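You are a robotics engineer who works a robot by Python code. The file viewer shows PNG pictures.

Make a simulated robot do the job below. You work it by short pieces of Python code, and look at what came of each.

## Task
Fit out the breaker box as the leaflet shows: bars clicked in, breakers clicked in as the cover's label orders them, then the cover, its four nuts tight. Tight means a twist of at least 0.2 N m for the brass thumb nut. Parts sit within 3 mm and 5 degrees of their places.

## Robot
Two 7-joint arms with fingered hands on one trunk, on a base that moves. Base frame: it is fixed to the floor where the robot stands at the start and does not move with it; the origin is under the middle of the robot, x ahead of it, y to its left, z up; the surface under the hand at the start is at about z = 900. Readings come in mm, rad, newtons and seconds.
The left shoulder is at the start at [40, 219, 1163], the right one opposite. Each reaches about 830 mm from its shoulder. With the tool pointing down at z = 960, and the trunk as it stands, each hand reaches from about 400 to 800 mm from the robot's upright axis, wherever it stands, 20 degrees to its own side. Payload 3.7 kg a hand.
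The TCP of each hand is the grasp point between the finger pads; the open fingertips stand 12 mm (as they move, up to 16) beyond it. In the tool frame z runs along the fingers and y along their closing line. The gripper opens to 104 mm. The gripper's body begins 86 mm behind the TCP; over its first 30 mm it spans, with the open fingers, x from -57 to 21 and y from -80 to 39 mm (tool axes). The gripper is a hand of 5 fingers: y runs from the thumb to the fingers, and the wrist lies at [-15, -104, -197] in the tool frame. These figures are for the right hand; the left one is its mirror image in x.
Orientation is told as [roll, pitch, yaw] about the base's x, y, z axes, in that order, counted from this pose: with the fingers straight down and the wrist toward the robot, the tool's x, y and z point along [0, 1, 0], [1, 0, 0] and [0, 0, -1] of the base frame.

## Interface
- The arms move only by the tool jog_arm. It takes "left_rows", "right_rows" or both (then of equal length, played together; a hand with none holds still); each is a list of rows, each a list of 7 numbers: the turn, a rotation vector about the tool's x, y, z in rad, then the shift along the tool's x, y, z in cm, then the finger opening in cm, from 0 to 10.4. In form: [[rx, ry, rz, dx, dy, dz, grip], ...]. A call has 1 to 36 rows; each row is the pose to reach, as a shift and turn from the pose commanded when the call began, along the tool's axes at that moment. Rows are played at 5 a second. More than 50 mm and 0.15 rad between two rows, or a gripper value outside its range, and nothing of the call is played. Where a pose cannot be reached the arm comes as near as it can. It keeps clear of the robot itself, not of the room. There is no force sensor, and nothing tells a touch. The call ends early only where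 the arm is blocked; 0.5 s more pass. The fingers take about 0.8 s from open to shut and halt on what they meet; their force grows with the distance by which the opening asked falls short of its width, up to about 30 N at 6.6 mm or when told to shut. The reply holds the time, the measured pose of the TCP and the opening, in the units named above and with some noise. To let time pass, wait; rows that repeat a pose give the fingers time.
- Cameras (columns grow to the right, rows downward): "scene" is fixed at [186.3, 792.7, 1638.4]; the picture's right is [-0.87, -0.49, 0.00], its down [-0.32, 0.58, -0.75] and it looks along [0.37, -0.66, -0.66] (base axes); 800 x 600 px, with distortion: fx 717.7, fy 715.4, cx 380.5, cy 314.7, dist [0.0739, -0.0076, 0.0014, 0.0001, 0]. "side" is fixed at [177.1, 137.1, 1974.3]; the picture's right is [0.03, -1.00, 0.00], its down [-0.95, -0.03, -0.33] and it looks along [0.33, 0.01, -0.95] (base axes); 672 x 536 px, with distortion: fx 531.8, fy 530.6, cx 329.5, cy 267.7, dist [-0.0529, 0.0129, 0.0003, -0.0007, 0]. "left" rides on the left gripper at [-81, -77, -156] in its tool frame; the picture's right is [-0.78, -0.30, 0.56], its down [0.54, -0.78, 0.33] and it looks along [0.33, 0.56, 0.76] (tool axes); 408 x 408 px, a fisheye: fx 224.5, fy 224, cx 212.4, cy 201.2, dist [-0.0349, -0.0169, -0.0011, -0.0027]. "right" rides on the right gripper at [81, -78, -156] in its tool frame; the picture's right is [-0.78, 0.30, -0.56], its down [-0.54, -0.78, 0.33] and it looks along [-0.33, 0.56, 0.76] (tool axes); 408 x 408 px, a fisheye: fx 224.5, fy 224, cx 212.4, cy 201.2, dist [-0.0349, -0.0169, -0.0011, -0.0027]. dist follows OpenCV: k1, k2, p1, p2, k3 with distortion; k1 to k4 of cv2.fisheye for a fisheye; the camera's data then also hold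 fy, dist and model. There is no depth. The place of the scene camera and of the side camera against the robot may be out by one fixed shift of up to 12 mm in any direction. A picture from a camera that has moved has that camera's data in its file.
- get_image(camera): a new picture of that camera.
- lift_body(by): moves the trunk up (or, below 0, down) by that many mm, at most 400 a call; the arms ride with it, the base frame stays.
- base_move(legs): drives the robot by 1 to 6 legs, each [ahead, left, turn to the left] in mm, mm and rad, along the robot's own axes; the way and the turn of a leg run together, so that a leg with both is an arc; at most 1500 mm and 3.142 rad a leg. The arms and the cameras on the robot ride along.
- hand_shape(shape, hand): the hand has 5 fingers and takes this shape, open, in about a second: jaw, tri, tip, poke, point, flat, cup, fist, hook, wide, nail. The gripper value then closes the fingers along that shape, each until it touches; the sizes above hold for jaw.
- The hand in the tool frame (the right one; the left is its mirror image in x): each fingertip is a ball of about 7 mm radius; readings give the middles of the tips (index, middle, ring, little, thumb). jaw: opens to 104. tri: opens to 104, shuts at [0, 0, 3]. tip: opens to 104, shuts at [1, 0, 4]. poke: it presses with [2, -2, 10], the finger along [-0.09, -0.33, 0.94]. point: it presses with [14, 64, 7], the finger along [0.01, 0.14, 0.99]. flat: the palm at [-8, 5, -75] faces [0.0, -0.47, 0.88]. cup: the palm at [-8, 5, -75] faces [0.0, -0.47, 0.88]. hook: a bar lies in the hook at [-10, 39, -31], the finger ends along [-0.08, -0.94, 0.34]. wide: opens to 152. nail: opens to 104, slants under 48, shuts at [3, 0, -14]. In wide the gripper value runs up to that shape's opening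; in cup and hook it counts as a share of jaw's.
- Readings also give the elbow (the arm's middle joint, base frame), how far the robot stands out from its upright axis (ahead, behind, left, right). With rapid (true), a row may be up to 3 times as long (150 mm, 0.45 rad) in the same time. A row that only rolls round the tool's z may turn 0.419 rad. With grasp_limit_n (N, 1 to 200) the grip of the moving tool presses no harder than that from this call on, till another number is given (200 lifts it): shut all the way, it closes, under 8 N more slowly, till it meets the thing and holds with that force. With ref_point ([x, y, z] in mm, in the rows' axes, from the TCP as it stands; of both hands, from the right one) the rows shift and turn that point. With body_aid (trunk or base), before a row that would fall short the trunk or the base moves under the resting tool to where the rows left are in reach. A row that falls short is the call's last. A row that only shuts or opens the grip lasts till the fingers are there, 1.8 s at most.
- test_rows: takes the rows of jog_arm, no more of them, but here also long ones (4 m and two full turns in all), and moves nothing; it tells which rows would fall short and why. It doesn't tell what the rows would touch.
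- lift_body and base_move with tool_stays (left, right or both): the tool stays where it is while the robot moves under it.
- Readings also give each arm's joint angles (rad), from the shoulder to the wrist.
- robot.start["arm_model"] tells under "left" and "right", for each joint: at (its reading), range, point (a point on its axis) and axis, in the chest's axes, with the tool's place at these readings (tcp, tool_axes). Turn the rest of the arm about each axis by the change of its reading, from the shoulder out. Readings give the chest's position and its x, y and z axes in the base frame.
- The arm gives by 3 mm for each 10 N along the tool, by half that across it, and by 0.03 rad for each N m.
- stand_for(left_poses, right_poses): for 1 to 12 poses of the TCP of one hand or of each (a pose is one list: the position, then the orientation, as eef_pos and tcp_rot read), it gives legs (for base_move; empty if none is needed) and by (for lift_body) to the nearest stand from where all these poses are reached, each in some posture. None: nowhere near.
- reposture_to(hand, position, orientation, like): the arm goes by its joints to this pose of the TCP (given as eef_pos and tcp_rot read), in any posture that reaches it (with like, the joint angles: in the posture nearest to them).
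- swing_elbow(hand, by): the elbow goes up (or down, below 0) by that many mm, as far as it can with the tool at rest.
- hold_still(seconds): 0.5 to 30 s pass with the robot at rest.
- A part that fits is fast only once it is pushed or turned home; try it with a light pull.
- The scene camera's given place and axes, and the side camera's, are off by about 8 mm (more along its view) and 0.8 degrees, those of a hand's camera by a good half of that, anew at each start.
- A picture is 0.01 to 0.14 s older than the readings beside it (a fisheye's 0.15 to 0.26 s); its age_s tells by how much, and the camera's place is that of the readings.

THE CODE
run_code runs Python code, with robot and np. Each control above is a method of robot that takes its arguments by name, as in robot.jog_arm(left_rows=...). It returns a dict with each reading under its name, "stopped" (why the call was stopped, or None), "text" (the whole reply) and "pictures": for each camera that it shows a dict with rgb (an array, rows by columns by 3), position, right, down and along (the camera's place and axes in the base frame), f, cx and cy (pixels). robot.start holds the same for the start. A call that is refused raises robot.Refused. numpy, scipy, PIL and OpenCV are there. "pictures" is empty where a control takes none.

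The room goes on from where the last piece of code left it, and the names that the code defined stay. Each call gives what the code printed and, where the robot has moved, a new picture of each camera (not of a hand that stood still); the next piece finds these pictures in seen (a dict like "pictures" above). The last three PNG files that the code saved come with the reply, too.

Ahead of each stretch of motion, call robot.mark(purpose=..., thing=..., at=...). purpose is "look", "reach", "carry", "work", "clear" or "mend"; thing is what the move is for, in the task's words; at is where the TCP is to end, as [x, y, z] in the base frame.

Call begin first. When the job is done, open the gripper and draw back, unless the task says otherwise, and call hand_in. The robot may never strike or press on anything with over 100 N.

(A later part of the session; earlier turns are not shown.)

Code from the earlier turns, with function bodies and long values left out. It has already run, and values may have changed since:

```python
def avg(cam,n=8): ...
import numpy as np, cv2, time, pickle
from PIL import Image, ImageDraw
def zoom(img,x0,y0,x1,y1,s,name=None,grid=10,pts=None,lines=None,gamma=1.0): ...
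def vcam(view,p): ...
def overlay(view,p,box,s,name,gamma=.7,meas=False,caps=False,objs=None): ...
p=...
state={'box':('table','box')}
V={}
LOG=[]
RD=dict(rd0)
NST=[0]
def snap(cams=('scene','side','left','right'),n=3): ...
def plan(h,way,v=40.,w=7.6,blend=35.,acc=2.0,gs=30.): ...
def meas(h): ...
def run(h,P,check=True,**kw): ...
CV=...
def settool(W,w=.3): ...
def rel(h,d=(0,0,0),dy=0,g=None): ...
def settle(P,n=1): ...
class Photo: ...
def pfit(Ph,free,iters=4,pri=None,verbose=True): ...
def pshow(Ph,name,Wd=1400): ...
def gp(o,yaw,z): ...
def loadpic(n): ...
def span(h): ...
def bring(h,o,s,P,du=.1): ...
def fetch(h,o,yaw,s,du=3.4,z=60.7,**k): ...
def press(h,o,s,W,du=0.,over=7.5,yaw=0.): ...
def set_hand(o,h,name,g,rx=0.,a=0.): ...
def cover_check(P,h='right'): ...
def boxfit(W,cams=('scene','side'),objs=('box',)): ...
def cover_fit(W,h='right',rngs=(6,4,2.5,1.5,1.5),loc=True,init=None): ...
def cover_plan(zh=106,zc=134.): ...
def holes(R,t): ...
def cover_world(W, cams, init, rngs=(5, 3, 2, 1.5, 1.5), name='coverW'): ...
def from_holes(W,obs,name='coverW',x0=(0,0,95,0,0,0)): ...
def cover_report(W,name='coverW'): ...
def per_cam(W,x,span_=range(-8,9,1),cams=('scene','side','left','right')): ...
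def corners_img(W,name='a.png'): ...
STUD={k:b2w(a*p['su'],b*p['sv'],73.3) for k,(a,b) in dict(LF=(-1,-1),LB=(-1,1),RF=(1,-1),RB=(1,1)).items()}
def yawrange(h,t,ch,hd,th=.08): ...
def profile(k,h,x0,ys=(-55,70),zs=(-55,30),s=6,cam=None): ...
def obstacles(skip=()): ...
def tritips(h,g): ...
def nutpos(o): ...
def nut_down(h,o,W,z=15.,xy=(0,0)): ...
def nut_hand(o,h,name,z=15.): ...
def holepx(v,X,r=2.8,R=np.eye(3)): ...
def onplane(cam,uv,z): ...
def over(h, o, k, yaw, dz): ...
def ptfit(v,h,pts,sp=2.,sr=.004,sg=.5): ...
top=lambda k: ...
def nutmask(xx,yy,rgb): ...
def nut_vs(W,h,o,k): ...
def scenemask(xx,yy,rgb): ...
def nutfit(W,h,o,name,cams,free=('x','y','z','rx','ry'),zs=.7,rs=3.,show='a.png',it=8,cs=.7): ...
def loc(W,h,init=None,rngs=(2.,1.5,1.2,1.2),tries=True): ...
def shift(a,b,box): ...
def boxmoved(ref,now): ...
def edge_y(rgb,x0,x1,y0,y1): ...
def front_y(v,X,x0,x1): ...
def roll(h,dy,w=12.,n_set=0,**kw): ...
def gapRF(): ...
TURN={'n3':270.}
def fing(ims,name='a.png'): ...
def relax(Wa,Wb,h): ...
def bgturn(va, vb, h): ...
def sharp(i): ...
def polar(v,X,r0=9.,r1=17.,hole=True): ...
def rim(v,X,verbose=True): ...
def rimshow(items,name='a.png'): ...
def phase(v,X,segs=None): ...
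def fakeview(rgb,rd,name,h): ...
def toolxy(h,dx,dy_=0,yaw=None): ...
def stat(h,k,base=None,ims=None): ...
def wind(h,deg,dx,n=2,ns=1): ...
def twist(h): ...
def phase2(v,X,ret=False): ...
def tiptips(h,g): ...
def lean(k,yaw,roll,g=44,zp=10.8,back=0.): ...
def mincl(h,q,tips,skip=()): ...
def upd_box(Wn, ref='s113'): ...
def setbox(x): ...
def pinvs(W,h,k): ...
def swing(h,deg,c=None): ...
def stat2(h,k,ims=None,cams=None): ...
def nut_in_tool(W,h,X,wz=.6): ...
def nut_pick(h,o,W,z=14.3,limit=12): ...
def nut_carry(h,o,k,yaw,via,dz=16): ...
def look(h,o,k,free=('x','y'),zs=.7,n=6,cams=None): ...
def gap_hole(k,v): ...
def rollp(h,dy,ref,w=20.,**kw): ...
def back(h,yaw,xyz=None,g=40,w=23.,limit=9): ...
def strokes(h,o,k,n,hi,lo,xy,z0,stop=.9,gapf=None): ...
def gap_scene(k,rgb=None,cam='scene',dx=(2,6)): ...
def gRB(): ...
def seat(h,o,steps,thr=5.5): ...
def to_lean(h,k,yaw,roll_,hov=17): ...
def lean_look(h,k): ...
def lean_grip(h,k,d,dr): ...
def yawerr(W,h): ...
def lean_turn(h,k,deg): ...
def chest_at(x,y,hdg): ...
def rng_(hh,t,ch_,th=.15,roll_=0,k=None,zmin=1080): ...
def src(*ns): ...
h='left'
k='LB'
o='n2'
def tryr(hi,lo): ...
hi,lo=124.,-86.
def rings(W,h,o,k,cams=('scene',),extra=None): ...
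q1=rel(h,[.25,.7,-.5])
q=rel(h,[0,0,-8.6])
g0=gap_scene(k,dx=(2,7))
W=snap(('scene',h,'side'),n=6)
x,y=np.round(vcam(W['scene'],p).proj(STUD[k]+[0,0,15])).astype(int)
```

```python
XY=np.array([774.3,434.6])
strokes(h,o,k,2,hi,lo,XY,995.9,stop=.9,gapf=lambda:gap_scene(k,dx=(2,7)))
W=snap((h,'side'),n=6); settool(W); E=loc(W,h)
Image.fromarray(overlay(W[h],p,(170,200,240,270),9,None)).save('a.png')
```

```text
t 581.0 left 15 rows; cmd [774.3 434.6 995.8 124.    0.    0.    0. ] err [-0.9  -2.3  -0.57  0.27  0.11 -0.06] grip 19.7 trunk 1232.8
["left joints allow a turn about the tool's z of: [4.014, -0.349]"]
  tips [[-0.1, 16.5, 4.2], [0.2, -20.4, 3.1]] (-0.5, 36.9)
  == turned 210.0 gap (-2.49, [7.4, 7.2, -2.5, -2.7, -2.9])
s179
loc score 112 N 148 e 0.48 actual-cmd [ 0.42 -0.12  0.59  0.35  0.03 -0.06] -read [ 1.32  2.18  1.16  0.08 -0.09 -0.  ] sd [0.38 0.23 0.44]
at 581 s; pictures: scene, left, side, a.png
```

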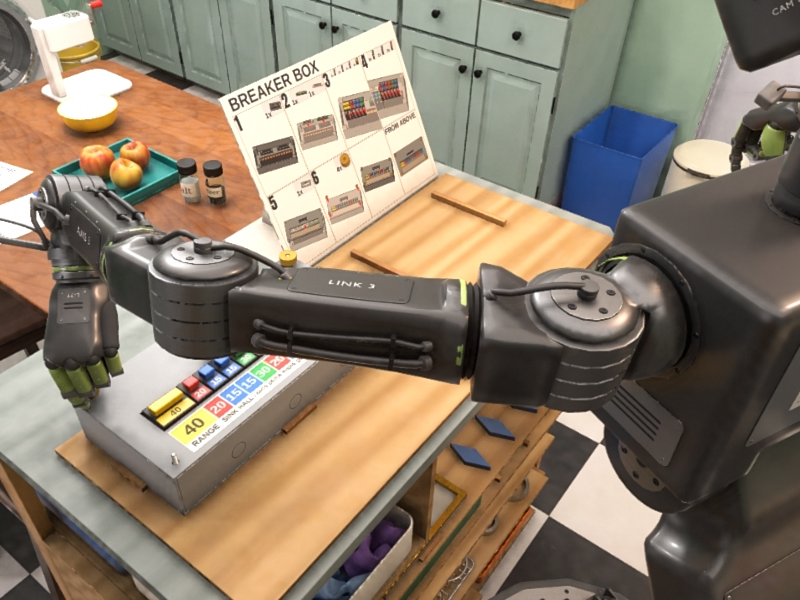

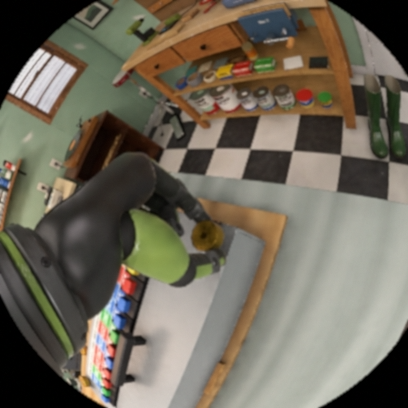

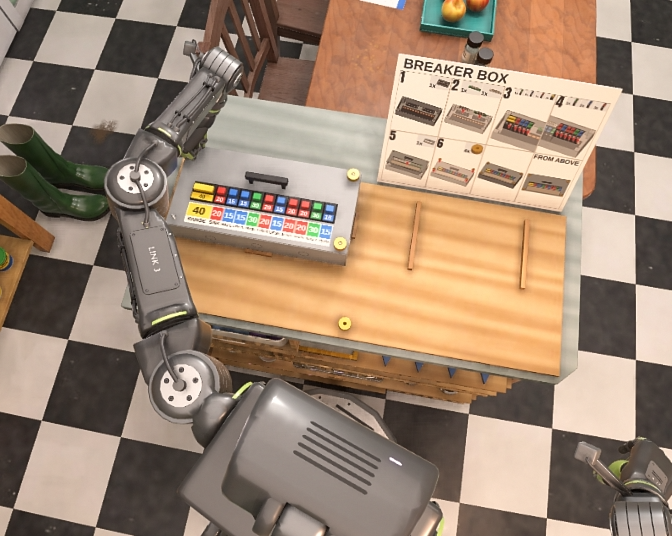

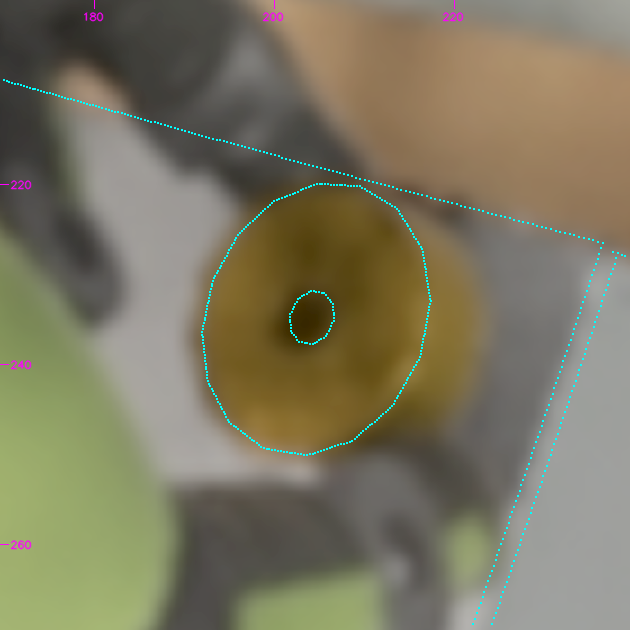

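```python
r=robot.get_image(camera='left'); print([kk for kk in r if kk!='pictures']); print(r.get('left_fingertips'),r.get('left_grip_width'))
print(W[h]['rd']['left_fingertips'])
# history of right-hand regrips
for tag,rr,_ in LOG[-60:]:
    if 'right_fingertips' in rr and rr.get('t',0)<543 and tag=='jog': print(rr['t'],rr['right_fingertips'][0],rr['right_fingertips'][4],rr['right_grip_width'])
sc=snap(('scene',),n=4)['scene']; x,y=np.round(vcam(sc,p).proj(STUD[k]+[0,0,15])).astype(int)
Image.fromarray(zoom(sc['rgb'],x-30,y-30,x+30,y+30,12,None,gamma=.7)).save('a.png')
```

```text
['stopped', 'text', 'taken']
None None
[[-0.1, 16.5, 4.2], [8.1, -3.9, -52.7], [24.9, -7.1, -61.4], [35.5, -6.7, -65.8], [0.2, -20.4, 3.1]]
423.4 [-0.1, 28.3, 4.4] [-0.9, -31.0, 2.8] 44.8
425.5 [0.1, 15.5, 4.1] [-0.2, -18.3, 3.0] 20.0
427.0 [0.7, 14.7, 3.8] [-6.5, -18.0, 2.0] 19.0
428.4 [1.0, 7.6, 2.1] [8.7, 3.4, -3.1] 9.6
430.0 [0.4, 29.0, 4.5] [0.5, -30.2, 3.2] 43.9
434.1 [0.4, 29.0, 4.5] [0.5, -30.2, 3.2] 44.0
437.5 [0.1, 16.3, 3.7] [-1.1, -17.1, 1.8] 16.6
438.8 [1.6, 17.1, 4.1] [-2.3, -17.5, 2.1] 16.2
439.9 [1.4, 17.3, 5.1] [-4.0, -15.7, 2.3] 15.8
441.4 [0.2, 26.1, 4.1] [0.4, -28.9, 2.7] 42.2
444.6 [-0.1, 24.0, 4.1] [0.1, -26.1, 2.7] 35.0
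447.2 [-0.4, 20.7, 5.2] [0.0, -17.4, 4.3] 19.5
448.5 [0.4, 19.3, 4.0] [0.1, -15.6, 2.7] 19.4
452.3 [0.4, 19.3, 4.0] [0.1, -15.6, 2.7] 19.4
454.0 [0.4, 19.3, 4.0] [0.1, -15.6, 2.7] 19.7
455.2 [0.1, 17.6, 3.3] [0.4, -16.2, 3.1] 20.5
458.3 [1.1, 19.0, 4.1] [-0.5, -15.3, 3.0] 18.4
463.9 [0.0, 16.7, 4.1] [0.0, -19.7, 3.8] 21.8
466.8 [0.0, 16.7, 4.1] [-1.4, -17.5, 2.5] 19.8
472.6 [1.1, 17.2, 4.0] [-0.1, -19.7, 2.5] 22.5
475.6 [-0.5, 16.8, 3.6] [0.3, -19.0, 1.0] 22.1
481.1 [0.4, 18.1, 3.8] [0.0, -18.9, 2.2] 23.3
484.0 [0.2, 17.6, 4.8] [-0.6, -18.3, 3.0] 19.1
489.6 [0.1, 14.5, 4.4] [0.0, -19.7, 2.6] 20.3
492.6 [0.3, 16.4, 3.7] [-1.3, -20.0, 4.1] 18.6
497.7 [1.2, 16.2, 3.7] [-0.1, -20.0, 3.2] 21.6
500.6 [0.4, 16.0, 3.8] [0.5, -19.1, 2.6] 20.5
506.3 [0.4, 16.3, 3.3] [0.3, -19.2, 1.6] 24.1
508.5 [0.5, 15.9, 4.6] [-1.6, -18.8, 3.6] 22.4
509.8 [0.3, 17.0, 4.2] [-0.1, -18.8, 3.4] 22.3
511.2 [0.4, 17.5, 3.7] [-0.4, -17.8, 2.1] 22.5
516.7 [0.4, 17.5, 3.7] [0.8, -19.1, 2.9] 22.1
518.1 [1.3, 16.0, 3.6] [-0.4, -18.9, 3.3] 20.0
519.2 [-0.6, 16.3, 4.4] [0.3, -18.0, 2.4] 19.1
520.2 [-0.6, 16.3, 4.4] [0.3, -18.0, 2.4] 18.6
521.3 [2.1, 17.8, 3.1] [0.4, -17.1, 3.6] 18.5
522.5 [2.1, 17.8, 3.1] [5.3, -14.9, 3.0] 20.9
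524.5 [0.1, 28.6, 3.7] [0.3, -28.5, 2.5] 43.3
527.8 [0.1, 28.6, 3.7] [0.3, -28.5, 2.5] 43.3
531.0 [3.0, 12.5, 3.3] [-0.3, -18.3, 2.4] 18.9
532.2 [2.3, 11.8, 1.8] [0.5, -16.2, 1.2] 18.2
533.9 [-0.1, 28.2, 5.2] [-0.3, -28.6, 3.2] 43.1
536.8 [-0.1, 28.2, 5.2] [0.8, -28.3, 2.8] 42.6
538.9 [-0.1, 14.8, 4.2] [1.2, -20.0, 2.7] 18.6
540.4 [0.0, 14.8, 4.1] [-1.0, -18.2, 2.2] 18.2
541.6 [1.5, 16.1, 4.9] [-2.1, -17.1, 1.6] 16.4
s180
at 581 s; pictures: a.png
```

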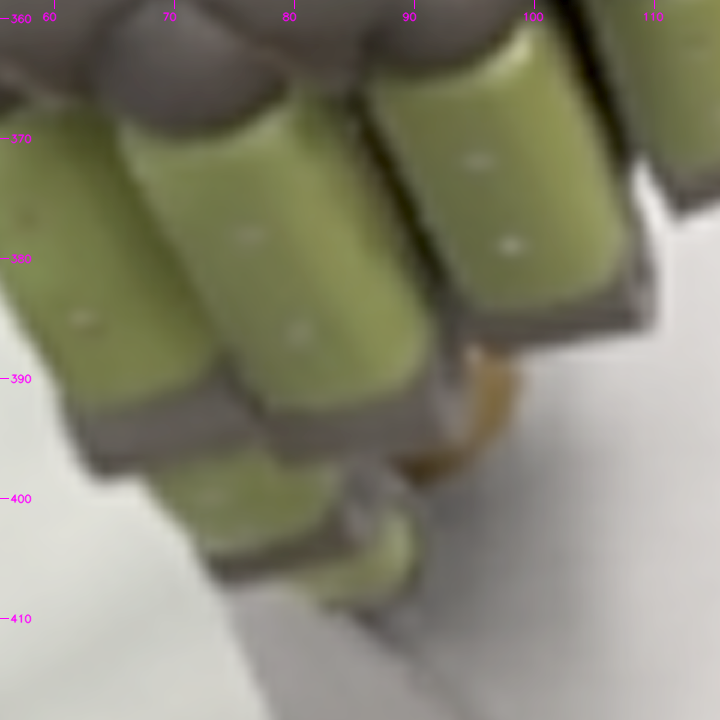

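```python
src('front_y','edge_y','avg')
def gap_low(k,rgb=None,cols=None,zb=5.):
    v=V['s113scene']; im=(avg('scene',8)['rgb'] if rgb is None else rgb).astype(float); Y=(im[...,0]-im[...,2])/(im.sum(2)+30); L=im.sum(2); out=[]
    for x0 in cols:
        f0=front_y(v,STUD[k]+[0,0,zb],x0,x0+1); f1=front_y(v,STUD[k]+[0,0,zb+1],x0,x0+1)
        ys=np.arange(int(f0)-6,int(f0)+4); y_=Y[ys,x0]; g=np.maximum(-np.diff(y_),0)**2; j=g.argmax(); a,b=max(j-2,0),j+3
        y=((ys[:-1]+.5)[a:b]*g[a:b]).sum()/g[a:b].sum(); out.append((y-f0)/(f1-f0))
    return round(float(np.median(out)),2),np.round(out,1).tolist()
for s in('s176','s177','s180'): print(s,gap_low(k,V[s+'scene']['rgb'],range(91,98)))
```

```text
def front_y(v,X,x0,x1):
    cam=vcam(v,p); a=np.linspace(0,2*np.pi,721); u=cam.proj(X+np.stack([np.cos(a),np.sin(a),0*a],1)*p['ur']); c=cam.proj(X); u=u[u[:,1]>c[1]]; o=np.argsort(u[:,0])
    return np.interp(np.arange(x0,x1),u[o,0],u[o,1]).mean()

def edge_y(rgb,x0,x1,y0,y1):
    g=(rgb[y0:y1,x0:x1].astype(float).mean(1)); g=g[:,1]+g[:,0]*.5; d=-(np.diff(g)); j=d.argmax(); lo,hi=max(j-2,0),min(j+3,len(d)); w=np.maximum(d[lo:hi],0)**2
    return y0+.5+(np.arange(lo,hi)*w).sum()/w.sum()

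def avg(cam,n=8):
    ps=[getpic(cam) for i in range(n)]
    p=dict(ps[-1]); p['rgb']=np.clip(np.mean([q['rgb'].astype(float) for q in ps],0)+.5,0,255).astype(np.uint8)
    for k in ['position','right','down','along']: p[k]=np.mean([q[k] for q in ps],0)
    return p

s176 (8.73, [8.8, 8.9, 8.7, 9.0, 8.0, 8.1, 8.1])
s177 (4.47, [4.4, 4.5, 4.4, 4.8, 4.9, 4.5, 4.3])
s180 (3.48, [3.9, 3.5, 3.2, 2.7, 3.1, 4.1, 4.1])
at 581 s; pictures: none, as the robot has not moved
```

```python
gf=lambda:(lambda g:(round(g[0]-.4,2),g[1]))(gap_low(k,None,range(91,98)))
rollp(h,lo-hi,(0,0),w=21.); TURN[o]+=hi-lo
strokes(h,o,k,2,hi,lo,XY,995.9,stop=.9,gapf=gf)
W=snap((h,'side'),n=6); settool(W); E=loc(W,h)
def gap_hand(W,h,k):
    v=W[h]; cam=vcam(v,p); c=holepx(v,STUD[k]+[0,0,17]); zs=np.arange(13,22,.05); u=cam.proj(STUD[k]+np.outer(zs,[0,0,1])); e=np.linalg.norm(u-c,axis=1); return round(zs[e.argmin()]-15.1,2),round(e.min(),2)
print('gap by hand camera',gap_hand(W,h,k),TURN[o], 'after 1st stroke',gap_hand({h:V['s178left']},h,k))
Image.fromarray(overlay(W[h],p,(170,200,240,270),9,None)).save('a.png')
```

```text
t 584.0 cmd [774.3 434.6 995.8 -86.    0.    0.    0. ] err [ 2.   -1.4  -0.97 -0.34 -0.29 -0.06] (0.2, 36.3) [[0.1, 17.1, 4.9], [0.0, -19.2, 3.4]]
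t 589.2 left 14 rows; cmd [774.3 434.6 995.8 124.    0.    0.    0. ] err [ 0.8  -0.2  -1.27 -0.01  0.06  0.11] grip 22.2 trunk 1226.7
["left joints allow a turn about the tool's z of: [4.014, -0.349]"]
  tips [[-0.8, 17.4, 4.0], [0.0, -19.2, 3.4]] (-1.3, 36.6)
  == turned 420.0 gap (1.91, [2.3, 1.9, 1.8, 1.9, 2.7, 3.4, 3.0])
t 592.1 cmd [774.3 434.6 995.8 -86.    0.    0.    0. ] err [ 1.2  -0.6  -1.07 -0.   -0.46  0.06] (0.3, 35.7) [[-0.8, 17.4, 4.0], [-1.0, -18.3, 3.9]]
t 597.5 left 14 rows; cmd [774.3 434.6 995.8 124.    0.    0.    0. ] err [ 0.1  -0.6  -2.27  0.1   0.11 -0.06] grip 18.8 trunk 1226.9
["left joints allow a turn about the tool's z of: [4.014, -0.349]"]
  tips [[0.2, 15.9, 4.0], [0.2, -18.6, 3.2]] (0.0, 34.5)
  == turned 630.0 gap (1.33, [2.6, 1.7, 1.5, 1.3, 1.3, 2.3, 2.9])
t 600.5 cmd [774.3 434.6 995.8 -86.    0.    0.    0. ] err [-0.1  -1.7   0.83  0.06 -0.17  0.29] (0.2, 33.4) [[0.3, 14.9, 4.7], [0.2, -18.5, 1.8]]
s181
loc score 298 N 417 e 0.55 actual-cmd [ 0.86 -0.54  0.31  0.33 -0.17  0.36] -read [ 0.96  1.16 -0.52  0.27  0.    0.07] sd [0.08 0.1  0.17]
gap by hand camera (np.float64(-2.1), np.float64(12.46)) 840.0 after 1st stroke (np.float64(2.2), np.float64(0.23))
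at 601 s; pictures: scene, left, side, a.png
```

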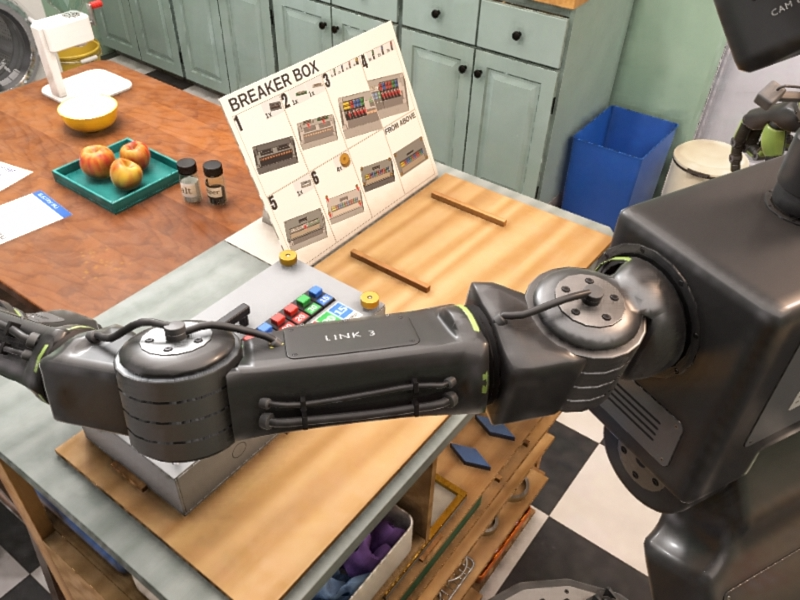

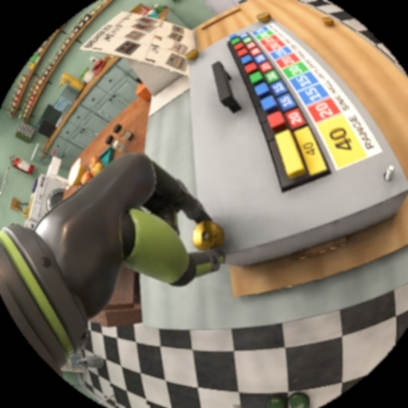

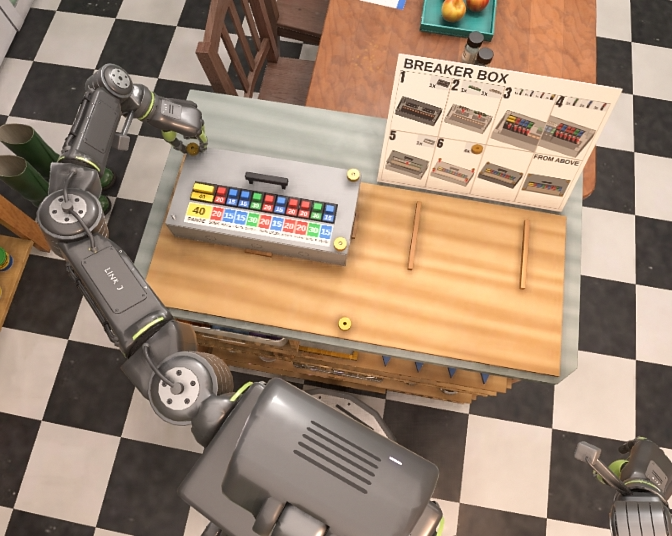

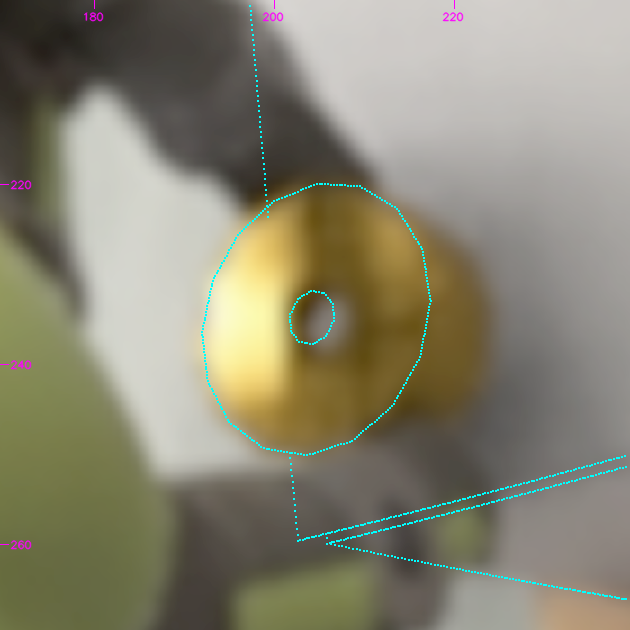

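```python
print(state['n4'],{kk:p[kk] for kk in p if kk.startswith('n4S')})
def gap_fit(v,h,o,k,z=2.,show='b.png'):
    n=o+'S'
    for kk in p.copy():
        if kk.startswith('n4S.'): p[n+kk[3:]]=p[kk]
    p[n+'.x'],p[n+'.y']=STUD[k][:2]; z0=p['n4S.z']; p[n+'.z']=z0+z
    v=dict(v); v['state']=dict(v['state']); v['state'][o]=('table',n)
    Ph=[Photo(v,[o],p,capscale=.8,mask=nutmask,ss=4)]; pfit(Ph,[n+'.z'],iters=8); pshow(Ph,show,900); return round(p[n+'.z']-z0,2)
print(gap_fit(V['s178left'],h,o,k,3.,'a.png'),gap_fit(W[h],h,o,k,1.5,'b.png'))
```

```text
('table', 'n4S') {'n4S.x': np.float64(719.326571564335), 'n4S.y': np.float64(90.96994354186188), 'n4S.z': np.float64(73.29999999999995), 'n4S.a': 0.0}
pfit it 3 last 0.04 [('left', 635, 20.3)] z=76.99(0.35)
pfit it 1 last 0.03 [('left', 598, 24.0)] z=74.93(0.55)
3.69 1.63
at 601 s; pictures: a.png, b.png
```

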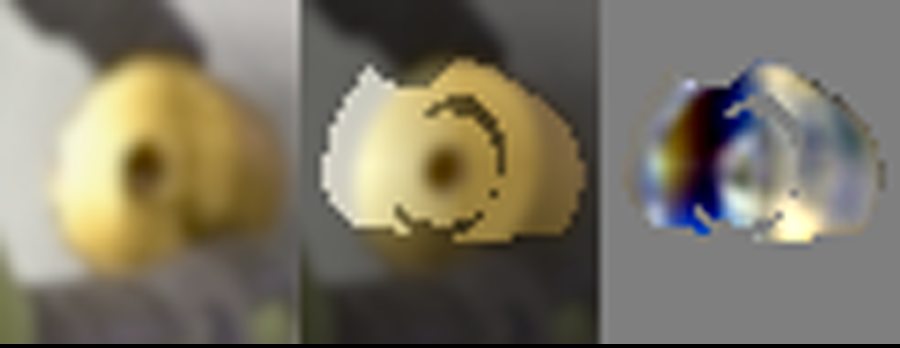

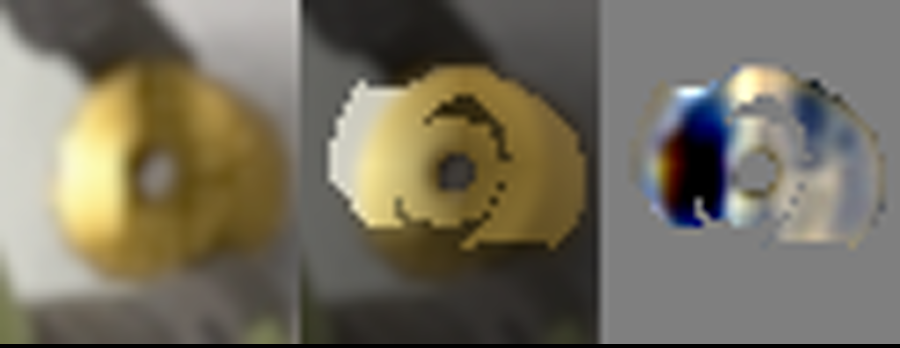

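```python
strokes(h,o,k,2,hi,lo,XY,995.9,stop=-9,gapf=gf)
W=snap((h,'side'),n=6); settool(W); E=loc(W,h); print(TURN[o],gap_fit(W[h],h,o,k,.8,'b.png'))
```

```text
t 606.0 left 15 rows; cmd [774.3 434.6 995.4 124.    0.    0.    0. ] err [-0.7  -2.1  -0.69  0.05  0.23 -0.06] grip 23.3 trunk 1228.9
["left joints allow a turn about the tool's z of: [4.014, -0.349]"]
  tips [[-1.9, 18.4, 3.7], [0.0, -18.5, 2.5]] (-2.9, 36.9)
  == turned 840.0 gap (1.12, [1.8, 1.5, 1.3, 1.1, 1.0, 1.7, 2.0])
t 609.0 cmd [774.3 434.6 995.4 -86.    0.    0.    0. ] err [ 1.   -1.3  -0.89  0.06 -0.29 -0.06] (0.5, 35.6) [[-0.2, 18.8, 3.8], [-0.5, -16.8, 4.1]]
t 613.9 left 14 rows; cmd [774.3 434.6 995.4 124.    0.    0.    0. ] err [ 0.6  -1.6  -0.99 -0.01  0.06  0.  ] grip 22.6 trunk 1228.3
["left joints allow a turn about the tool's z of: [4.014, -0.349]"]
  tips [[0.3, 17.7, 4.1], [0.0, -18.9, 3.0]] (0.5, 36.6)
  == turned 1050.0 gap (0.34, [1.5, 0.5, 0.3, 0.2, 0.7, 1.3, 1.5])
t 617.0 cmd [774.3 434.6 995.4 -86.    0.    0.    0. ] err [ 1.   -1.7   0.51  0.06  0.   -0.29] (1.4, 35.6) [[0.3, 17.7, 4.1], [-0.6, -17.9, 3.0]]
s182
loc score 298 N 424 e 0.57 actual-cmd [ 0.97  0.19  0.11  0.12 -0.06 -0.17] -read [-0.03  1.89 -0.41  0.07 -0.06  0.12] sd [0.08 0.1  0.17]
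pfit it 2 last 0.03 [('left', 566, 24.1)] z=74.14(0.66)
1260.0 0.84
at 617 s; pictures: scene, left, side, b.png
```

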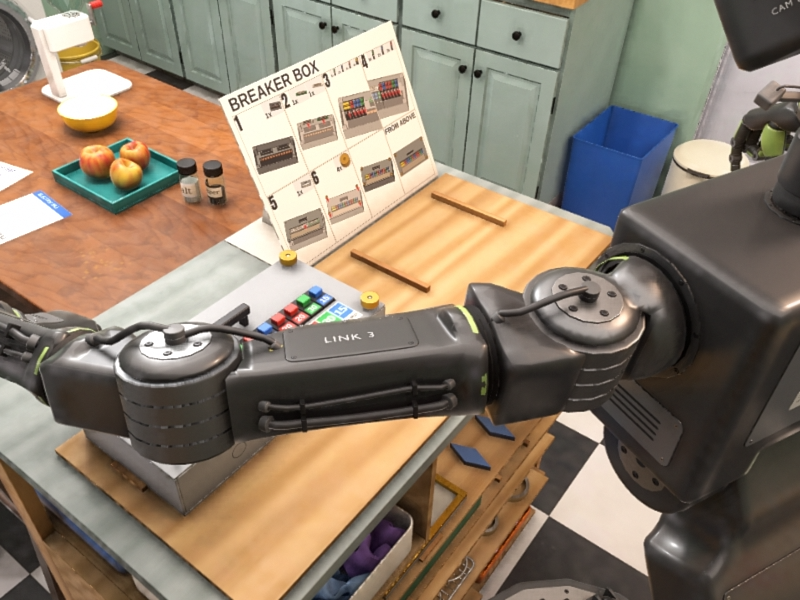

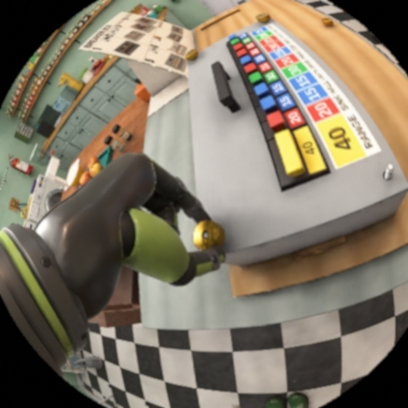

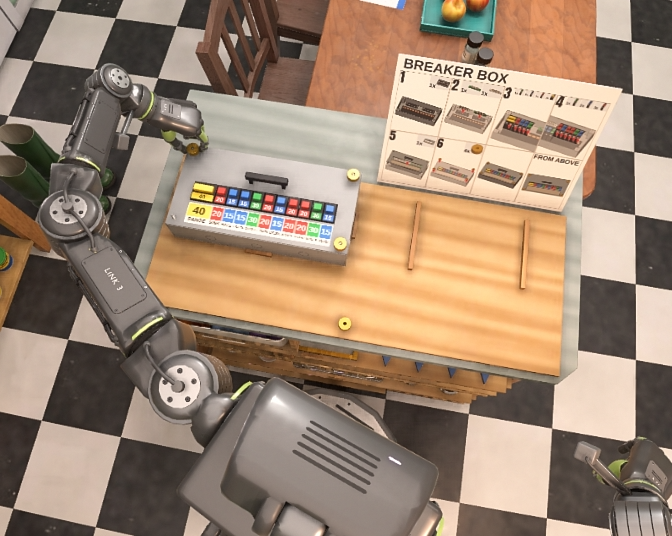

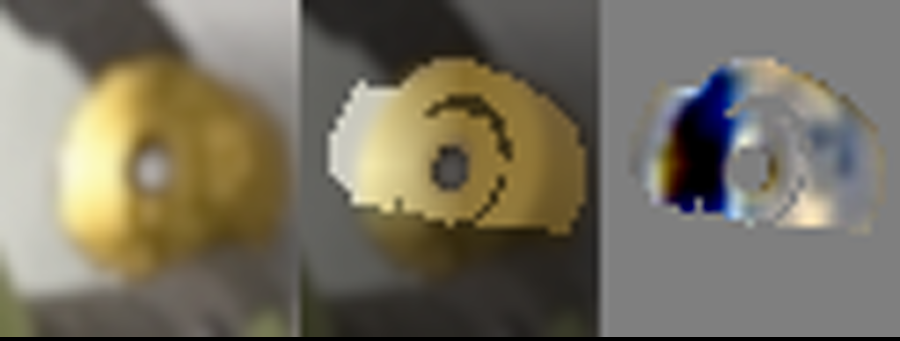

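```python
def seat2(h,o,steps,thr=4.5):
    t0=float(np.clip(twist(h)[0],-1,1))
    for dy in steps:
        rollp(h,-dy,(0,0),w=21. if dy>60 else 15.); TURN[o]+=dy; e=np.hypot(*(meas(h)-CV[h])[:2]); tp=np.array(RD[h+'_fingertips'])
        if abs(twist(h)[0]-t0)>thr or twist(h)[1]<31 or e>3.6 or np.abs(tp[[0,4],0]).max()>3: print('resists at',TURN[o],'lat',round(e,1)); return True
    return False
back(h,hi,xyz=np.r_[XY,995.1]); print(gf())
done=seat2(h,o,[150,30,30]); print(done,TURN[o])
W=snap((h,'side'),n=6); settool(W); E=loc(W,h); print(TURN[o],gap_fit(W[h],h,o,k,.4,'b.png'),phase2(W[h],STUD[k]+[0,0,15.3]))
```

```text
t 622.6 left 15 rows; cmd [774.3 434.6 995.1 124.    0.    0.    0. ] err [ 1.3  -0.4   0.5   0.05  0.06  0.06] grip 20.0 trunk 1228.0
["left joints allow a turn about the tool's z of: [4.014, -0.349]"]
  tips [[0.3, 17.7, 4.1], [0.2, -19.9, 2.7]] (0.2, 37.6)
(0.26, [0.6, 0.4, 0.5, 0.8, 0.8, 0.9, 0.7])
t 624.9 cmd [774.3 434.6 995.1 -26.    0.    0.    0. ] err [ 0.2  -0.9  -0.7  -0.13 -0.29  0.17] (1.8, 35.7) [[0.3, 17.7, 4.1], [-0.8, -18.0, 3.7]]
t 626.1 cmd [774.3 434.6 995.1 -56.    0.    0.    0. ] err [ 0.7  -1.2  -0.9  -0.15 -0.4   0.34] (0.8, 34.7) [[-0.6, 15.9, 4.2], [-1.1, -18.8, 3.4]]
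t 627.2 cmd [774.3 434.6 995.1 -86.    0.    0.    0. ] err [-0.2  -1.   -0.8  -0.34 -0.46  0.11] (-1.5, 35.4) [[-0.3, 17.3, 3.9], [0.6, -18.1, 1.9]]
False 1470.0
s183
loc score 298 N 421 e 0.56 actual-cmd [ 0.7  -0.8   0.52  0.23 -0.35  0.18] -read [0.9  0.2  1.32 0.58 0.1  0.06] sd [0.08 0.1  0.17]
pfit it 1 last 0.02 [('left', 635, 21.4)] z=73.91(0.46)
1470.0 0.61 (15.6, 0.05, 2.9)
at 627 s; pictures: scene, side, b.png
```

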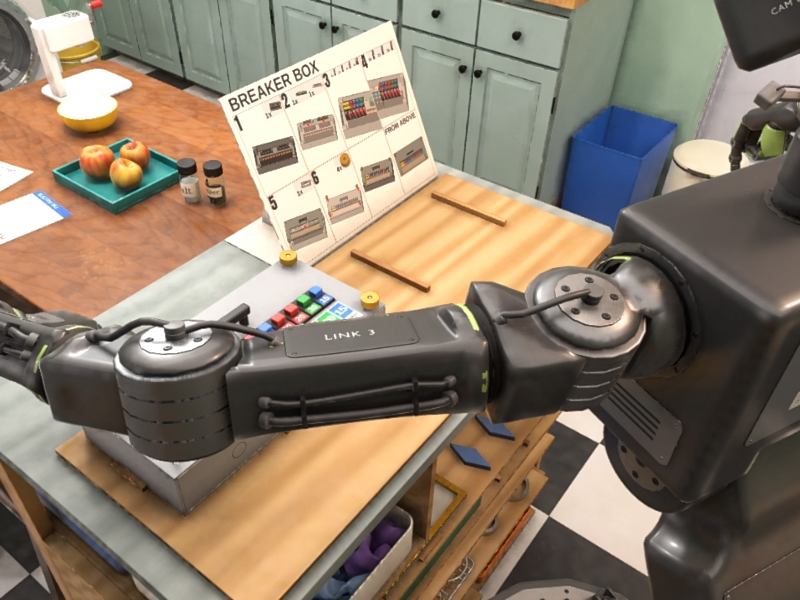

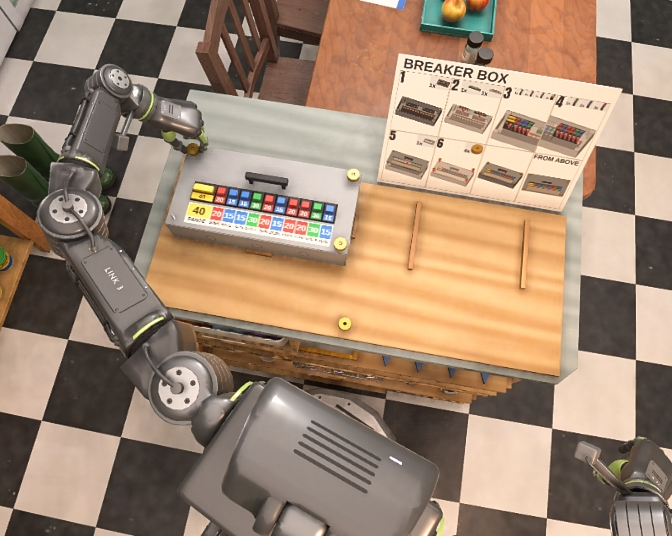

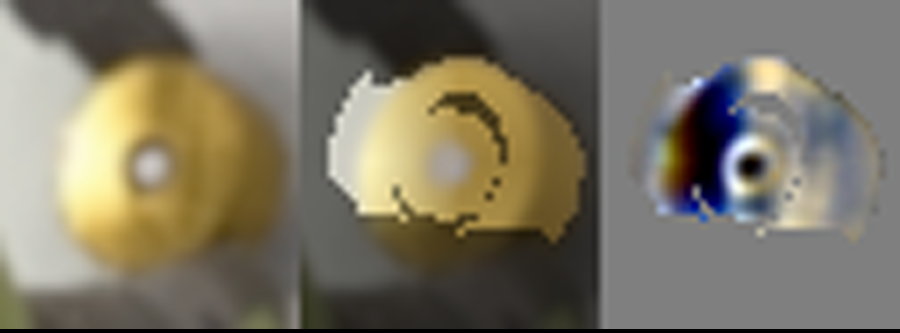

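```python
back(h,hi); print(gf())
done=seat2(h,o,[40,25,25,25,25,25]); print(done,TURN[o])
W=snap((h,'side','scene'),n=6); settool(W); E=loc(W,h); print(TURN[o],gap_fit(W[h],h,o,k,.2,'b.png'),phase2(W[h],STUD[k]+[0,0,15.2]))
```

```text
t 632.8 left 14 rows; cmd [774.3 434.6 995.1 124.    0.    0.    0. ] err [ 1.4  -0.9   0.2  -0.13 -0.23  0.  ] grip 18.7 trunk 1226.1
["left joints allow a turn about the tool's z of: [4.014, -0.349]"]
  tips [[-0.3, 17.3, 3.9], [-0.5, -18.1, 3.6]] (0.3, 35.4)
(-0.33, [1.0, 0.3, 0.1, -0.1, -0.2, 0.1, 0.2])
t 634.2 cmd [774.3 434.6 995.1  84.    0.    0.    0. ] err [ 0.4  -1.   -1.3  -0.12  0.29 -0.06] (-1.8, 29.3) [[-1.2, 13.6, 4.2], [-0.3, -15.7, 3.8]]
resists at 1510.0 lat 1.1
True 1510.0
s184
loc score 160 N 261 e 0.73 actual-cmd [ 1.39  0.4   0.79  0.96 -0.03  0.1 ] -read [ 0.99  1.4   2.09  1.08 -0.32  0.15] sd [0.22 0.28 0.26]
pfit it 3 last 0.01 [('left', 475, 6.5)] z=74.30(0.29)
1510.0 1.0 (13.1, 0.06, 2.9)
at 634 s; pictures: scene, left, side, b.png
```

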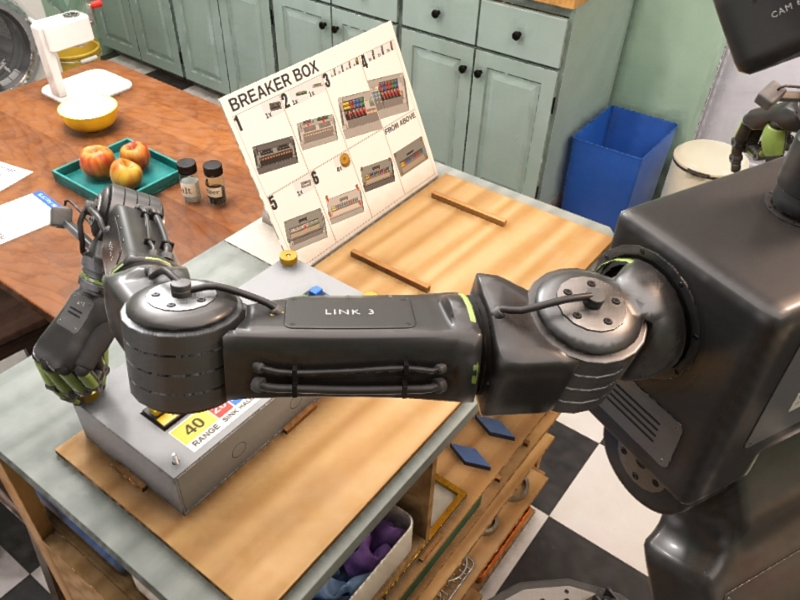

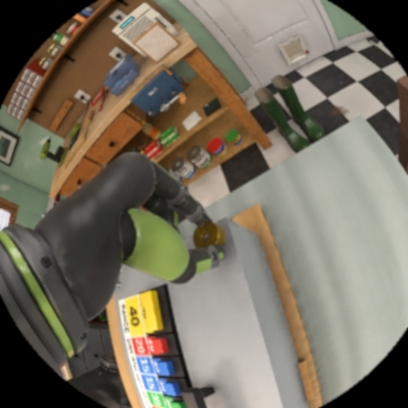

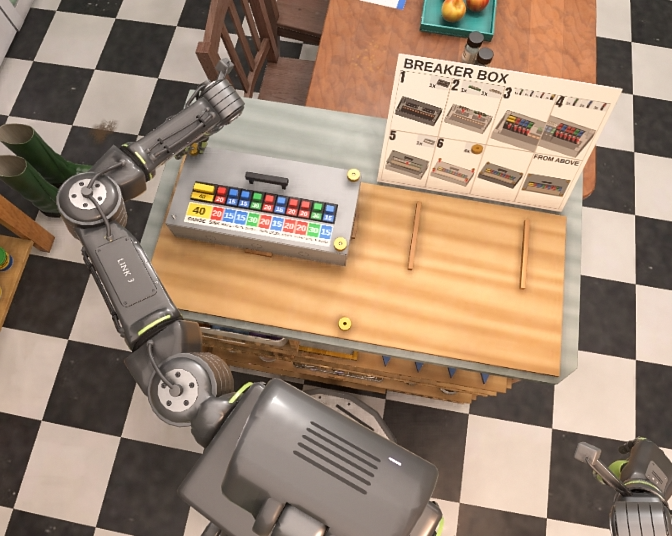

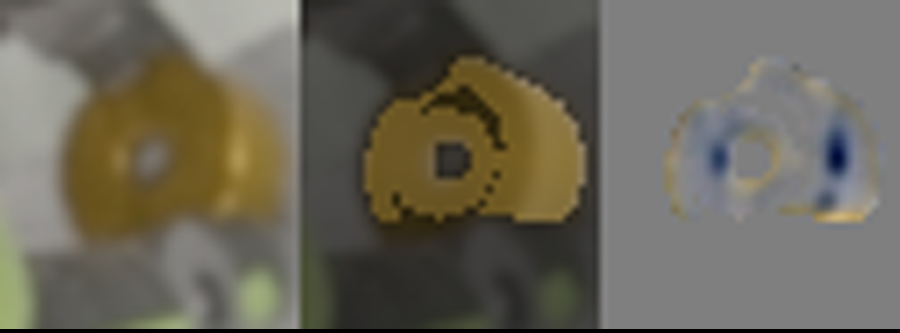

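```python
print(RD['left_grip_width'],RD['left_fingertips'])
a=zoom(W[h]['rgb'],165,195,245,275,8,None,gamma=.7); b=zoom(V['s183left']['rgb'],165,195,245,275,8,None,gamma=.7); x,y=np.round(vcam(W['scene'],p).proj(STUD[k]+[0,0,15])).astype(int); c_=zoom(W['scene']['rgb'],x-32,y-32,x+32,y+32,10,None,gamma=.7)
Image.fromarray(np.hstack([b,a,c_])).save('a.png'); Image.fromarray(overlay(W[h],p,(80,170,340,408),5,None)).save('b.png')
```

```text
14.0 [[-1.2, 13.6, 4.2], [8.1, -2.4, -58.9], [25.1, -4.2, -66.2], [36.3, -5.9, -71.3], [-0.3, -15.7, 3.8]]
at 634 s; pictures: a.png, b.png
```

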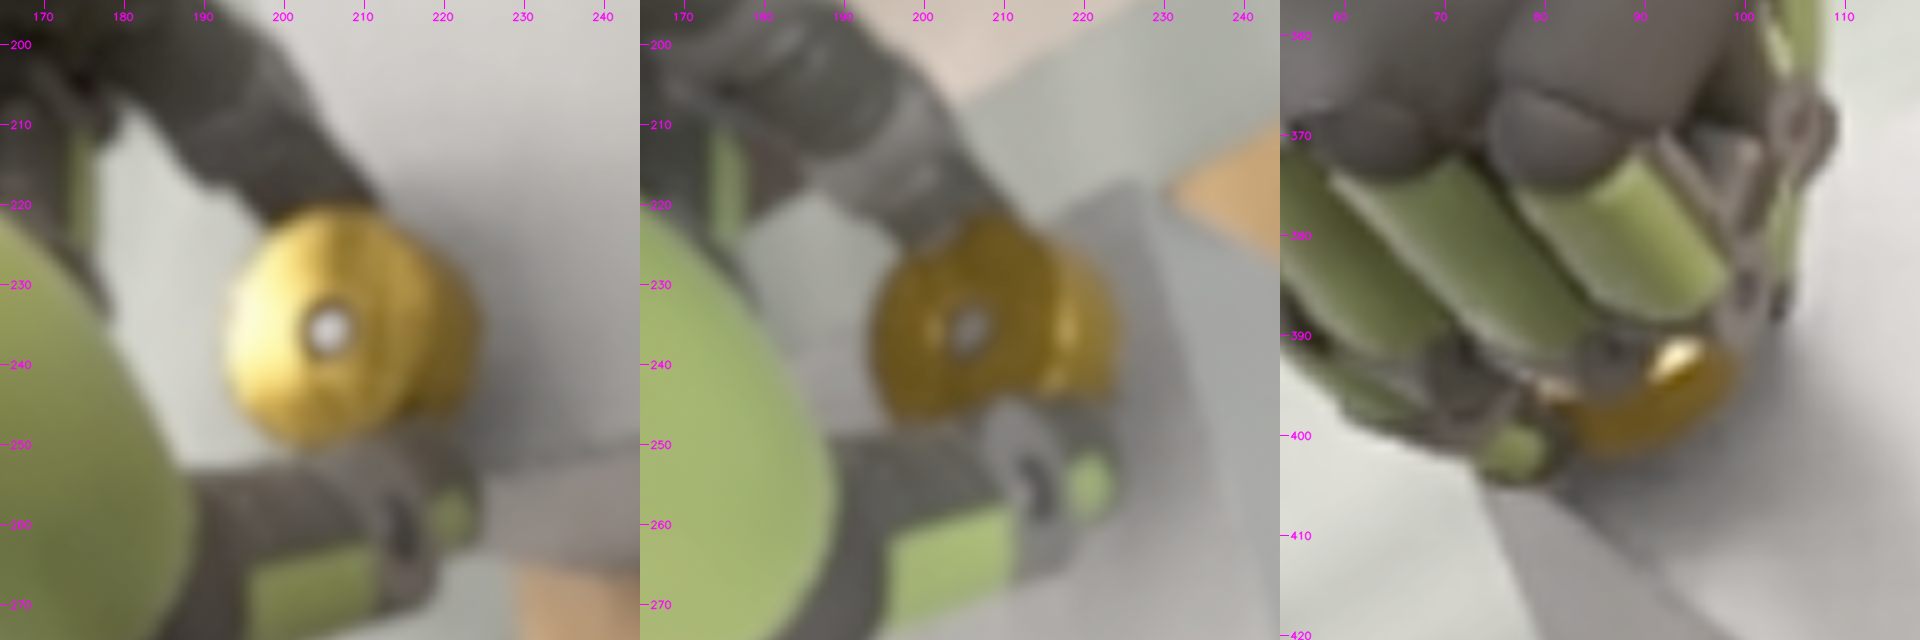

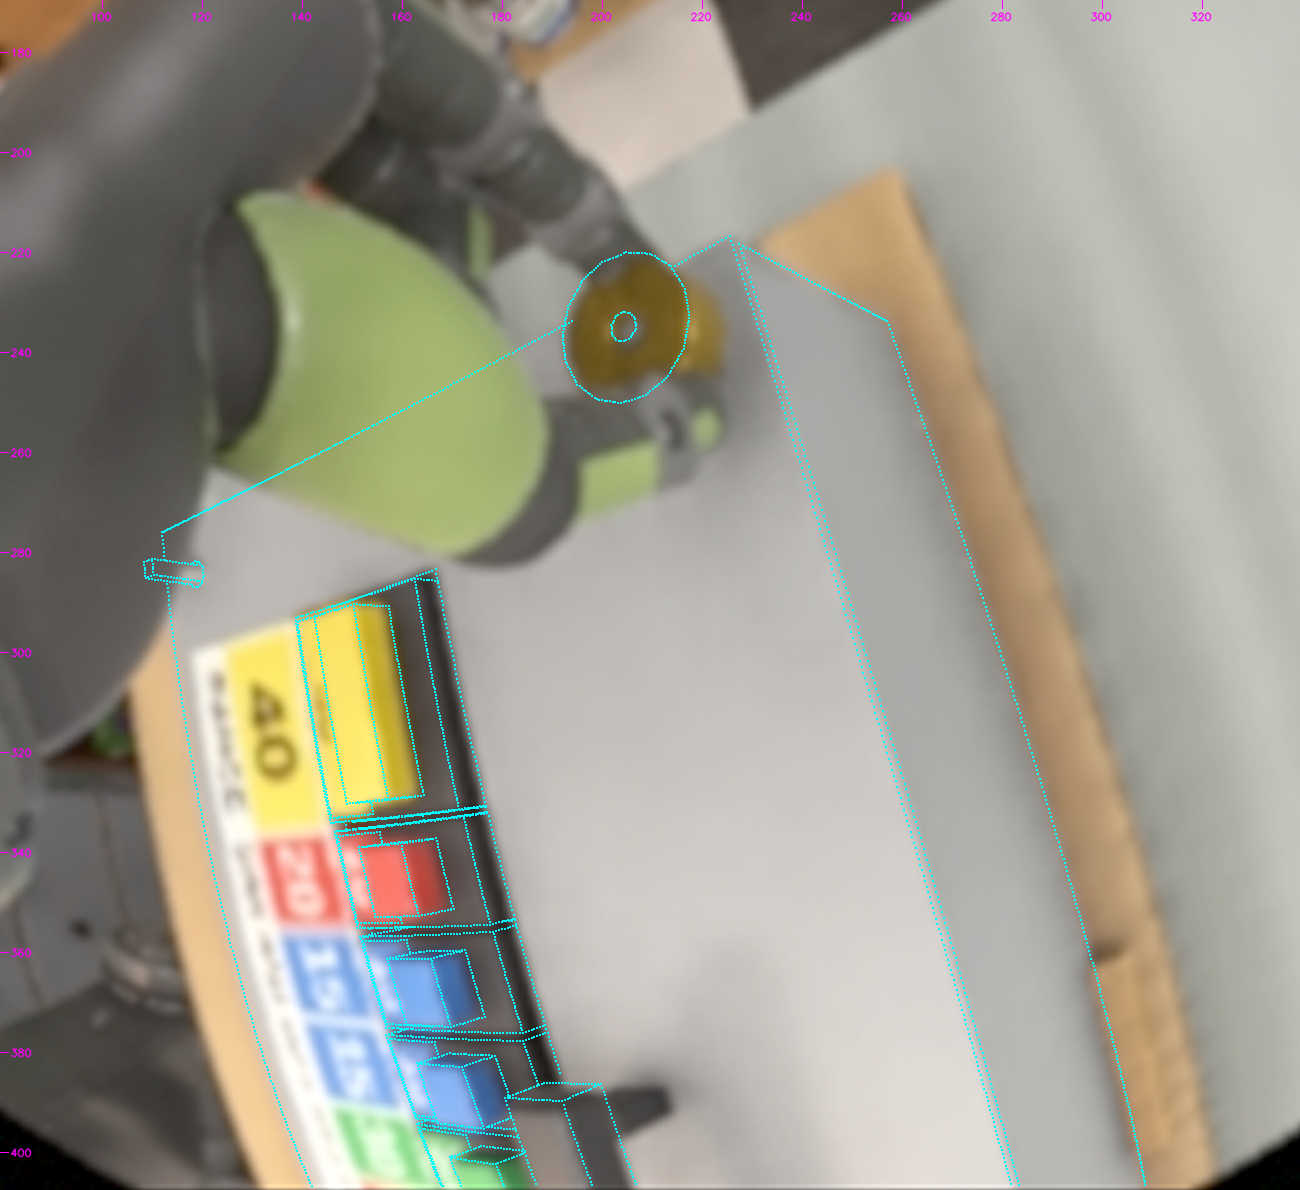

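```python
Wa=W
rollp(h,-15,(0,0),w=15.); TURN[o]+=15; print(RD['left_grip_width'])
W=snap((h,'scene'),n=6); settool(W); E=loc(W,h); print(phase2(W[h],STUD[k]+[0,0,15.2]))
a=zoom(W[h]['rgb'],165,195,245,275,8,None,gamma=.7); b=zoom(Wa[h]['rgb'],165,195,245,275,8,None,gamma=.7); x,y=np.round(vcam(W['scene'],p).proj(STUD[k]+[0,0,15])).astype(int); c_=zoom(W['scene']['rgb'],x-32,y-32,x+32,y+32,10,None,gamma=.7)
Image.fromarray(np.hstack([b,a,c_])).save('a.png')
```

```text
t 635.1 cmd [774.3 434.6 995.1  69.    0.    0.    0. ] err [ 0.6  -1.   -1.6   0.27  0.11  0.11] (2.9, 29.3) [[-1.2, 13.6, 4.2], [-2.7, -15.7, 2.8]]
13.9
s185
loc score 124 N 201 e 0.74 actual-cmd [ 1.22 -1.36 -0.35  1.11 -0.67  0.47] -read [ 0.62 -0.36  1.25  0.84 -0.78  0.35] sd [0.2  0.29 0.28]
(17.6, 0.06, 3.3)
at 635 s; pictures: scene, left, side, a.png
```

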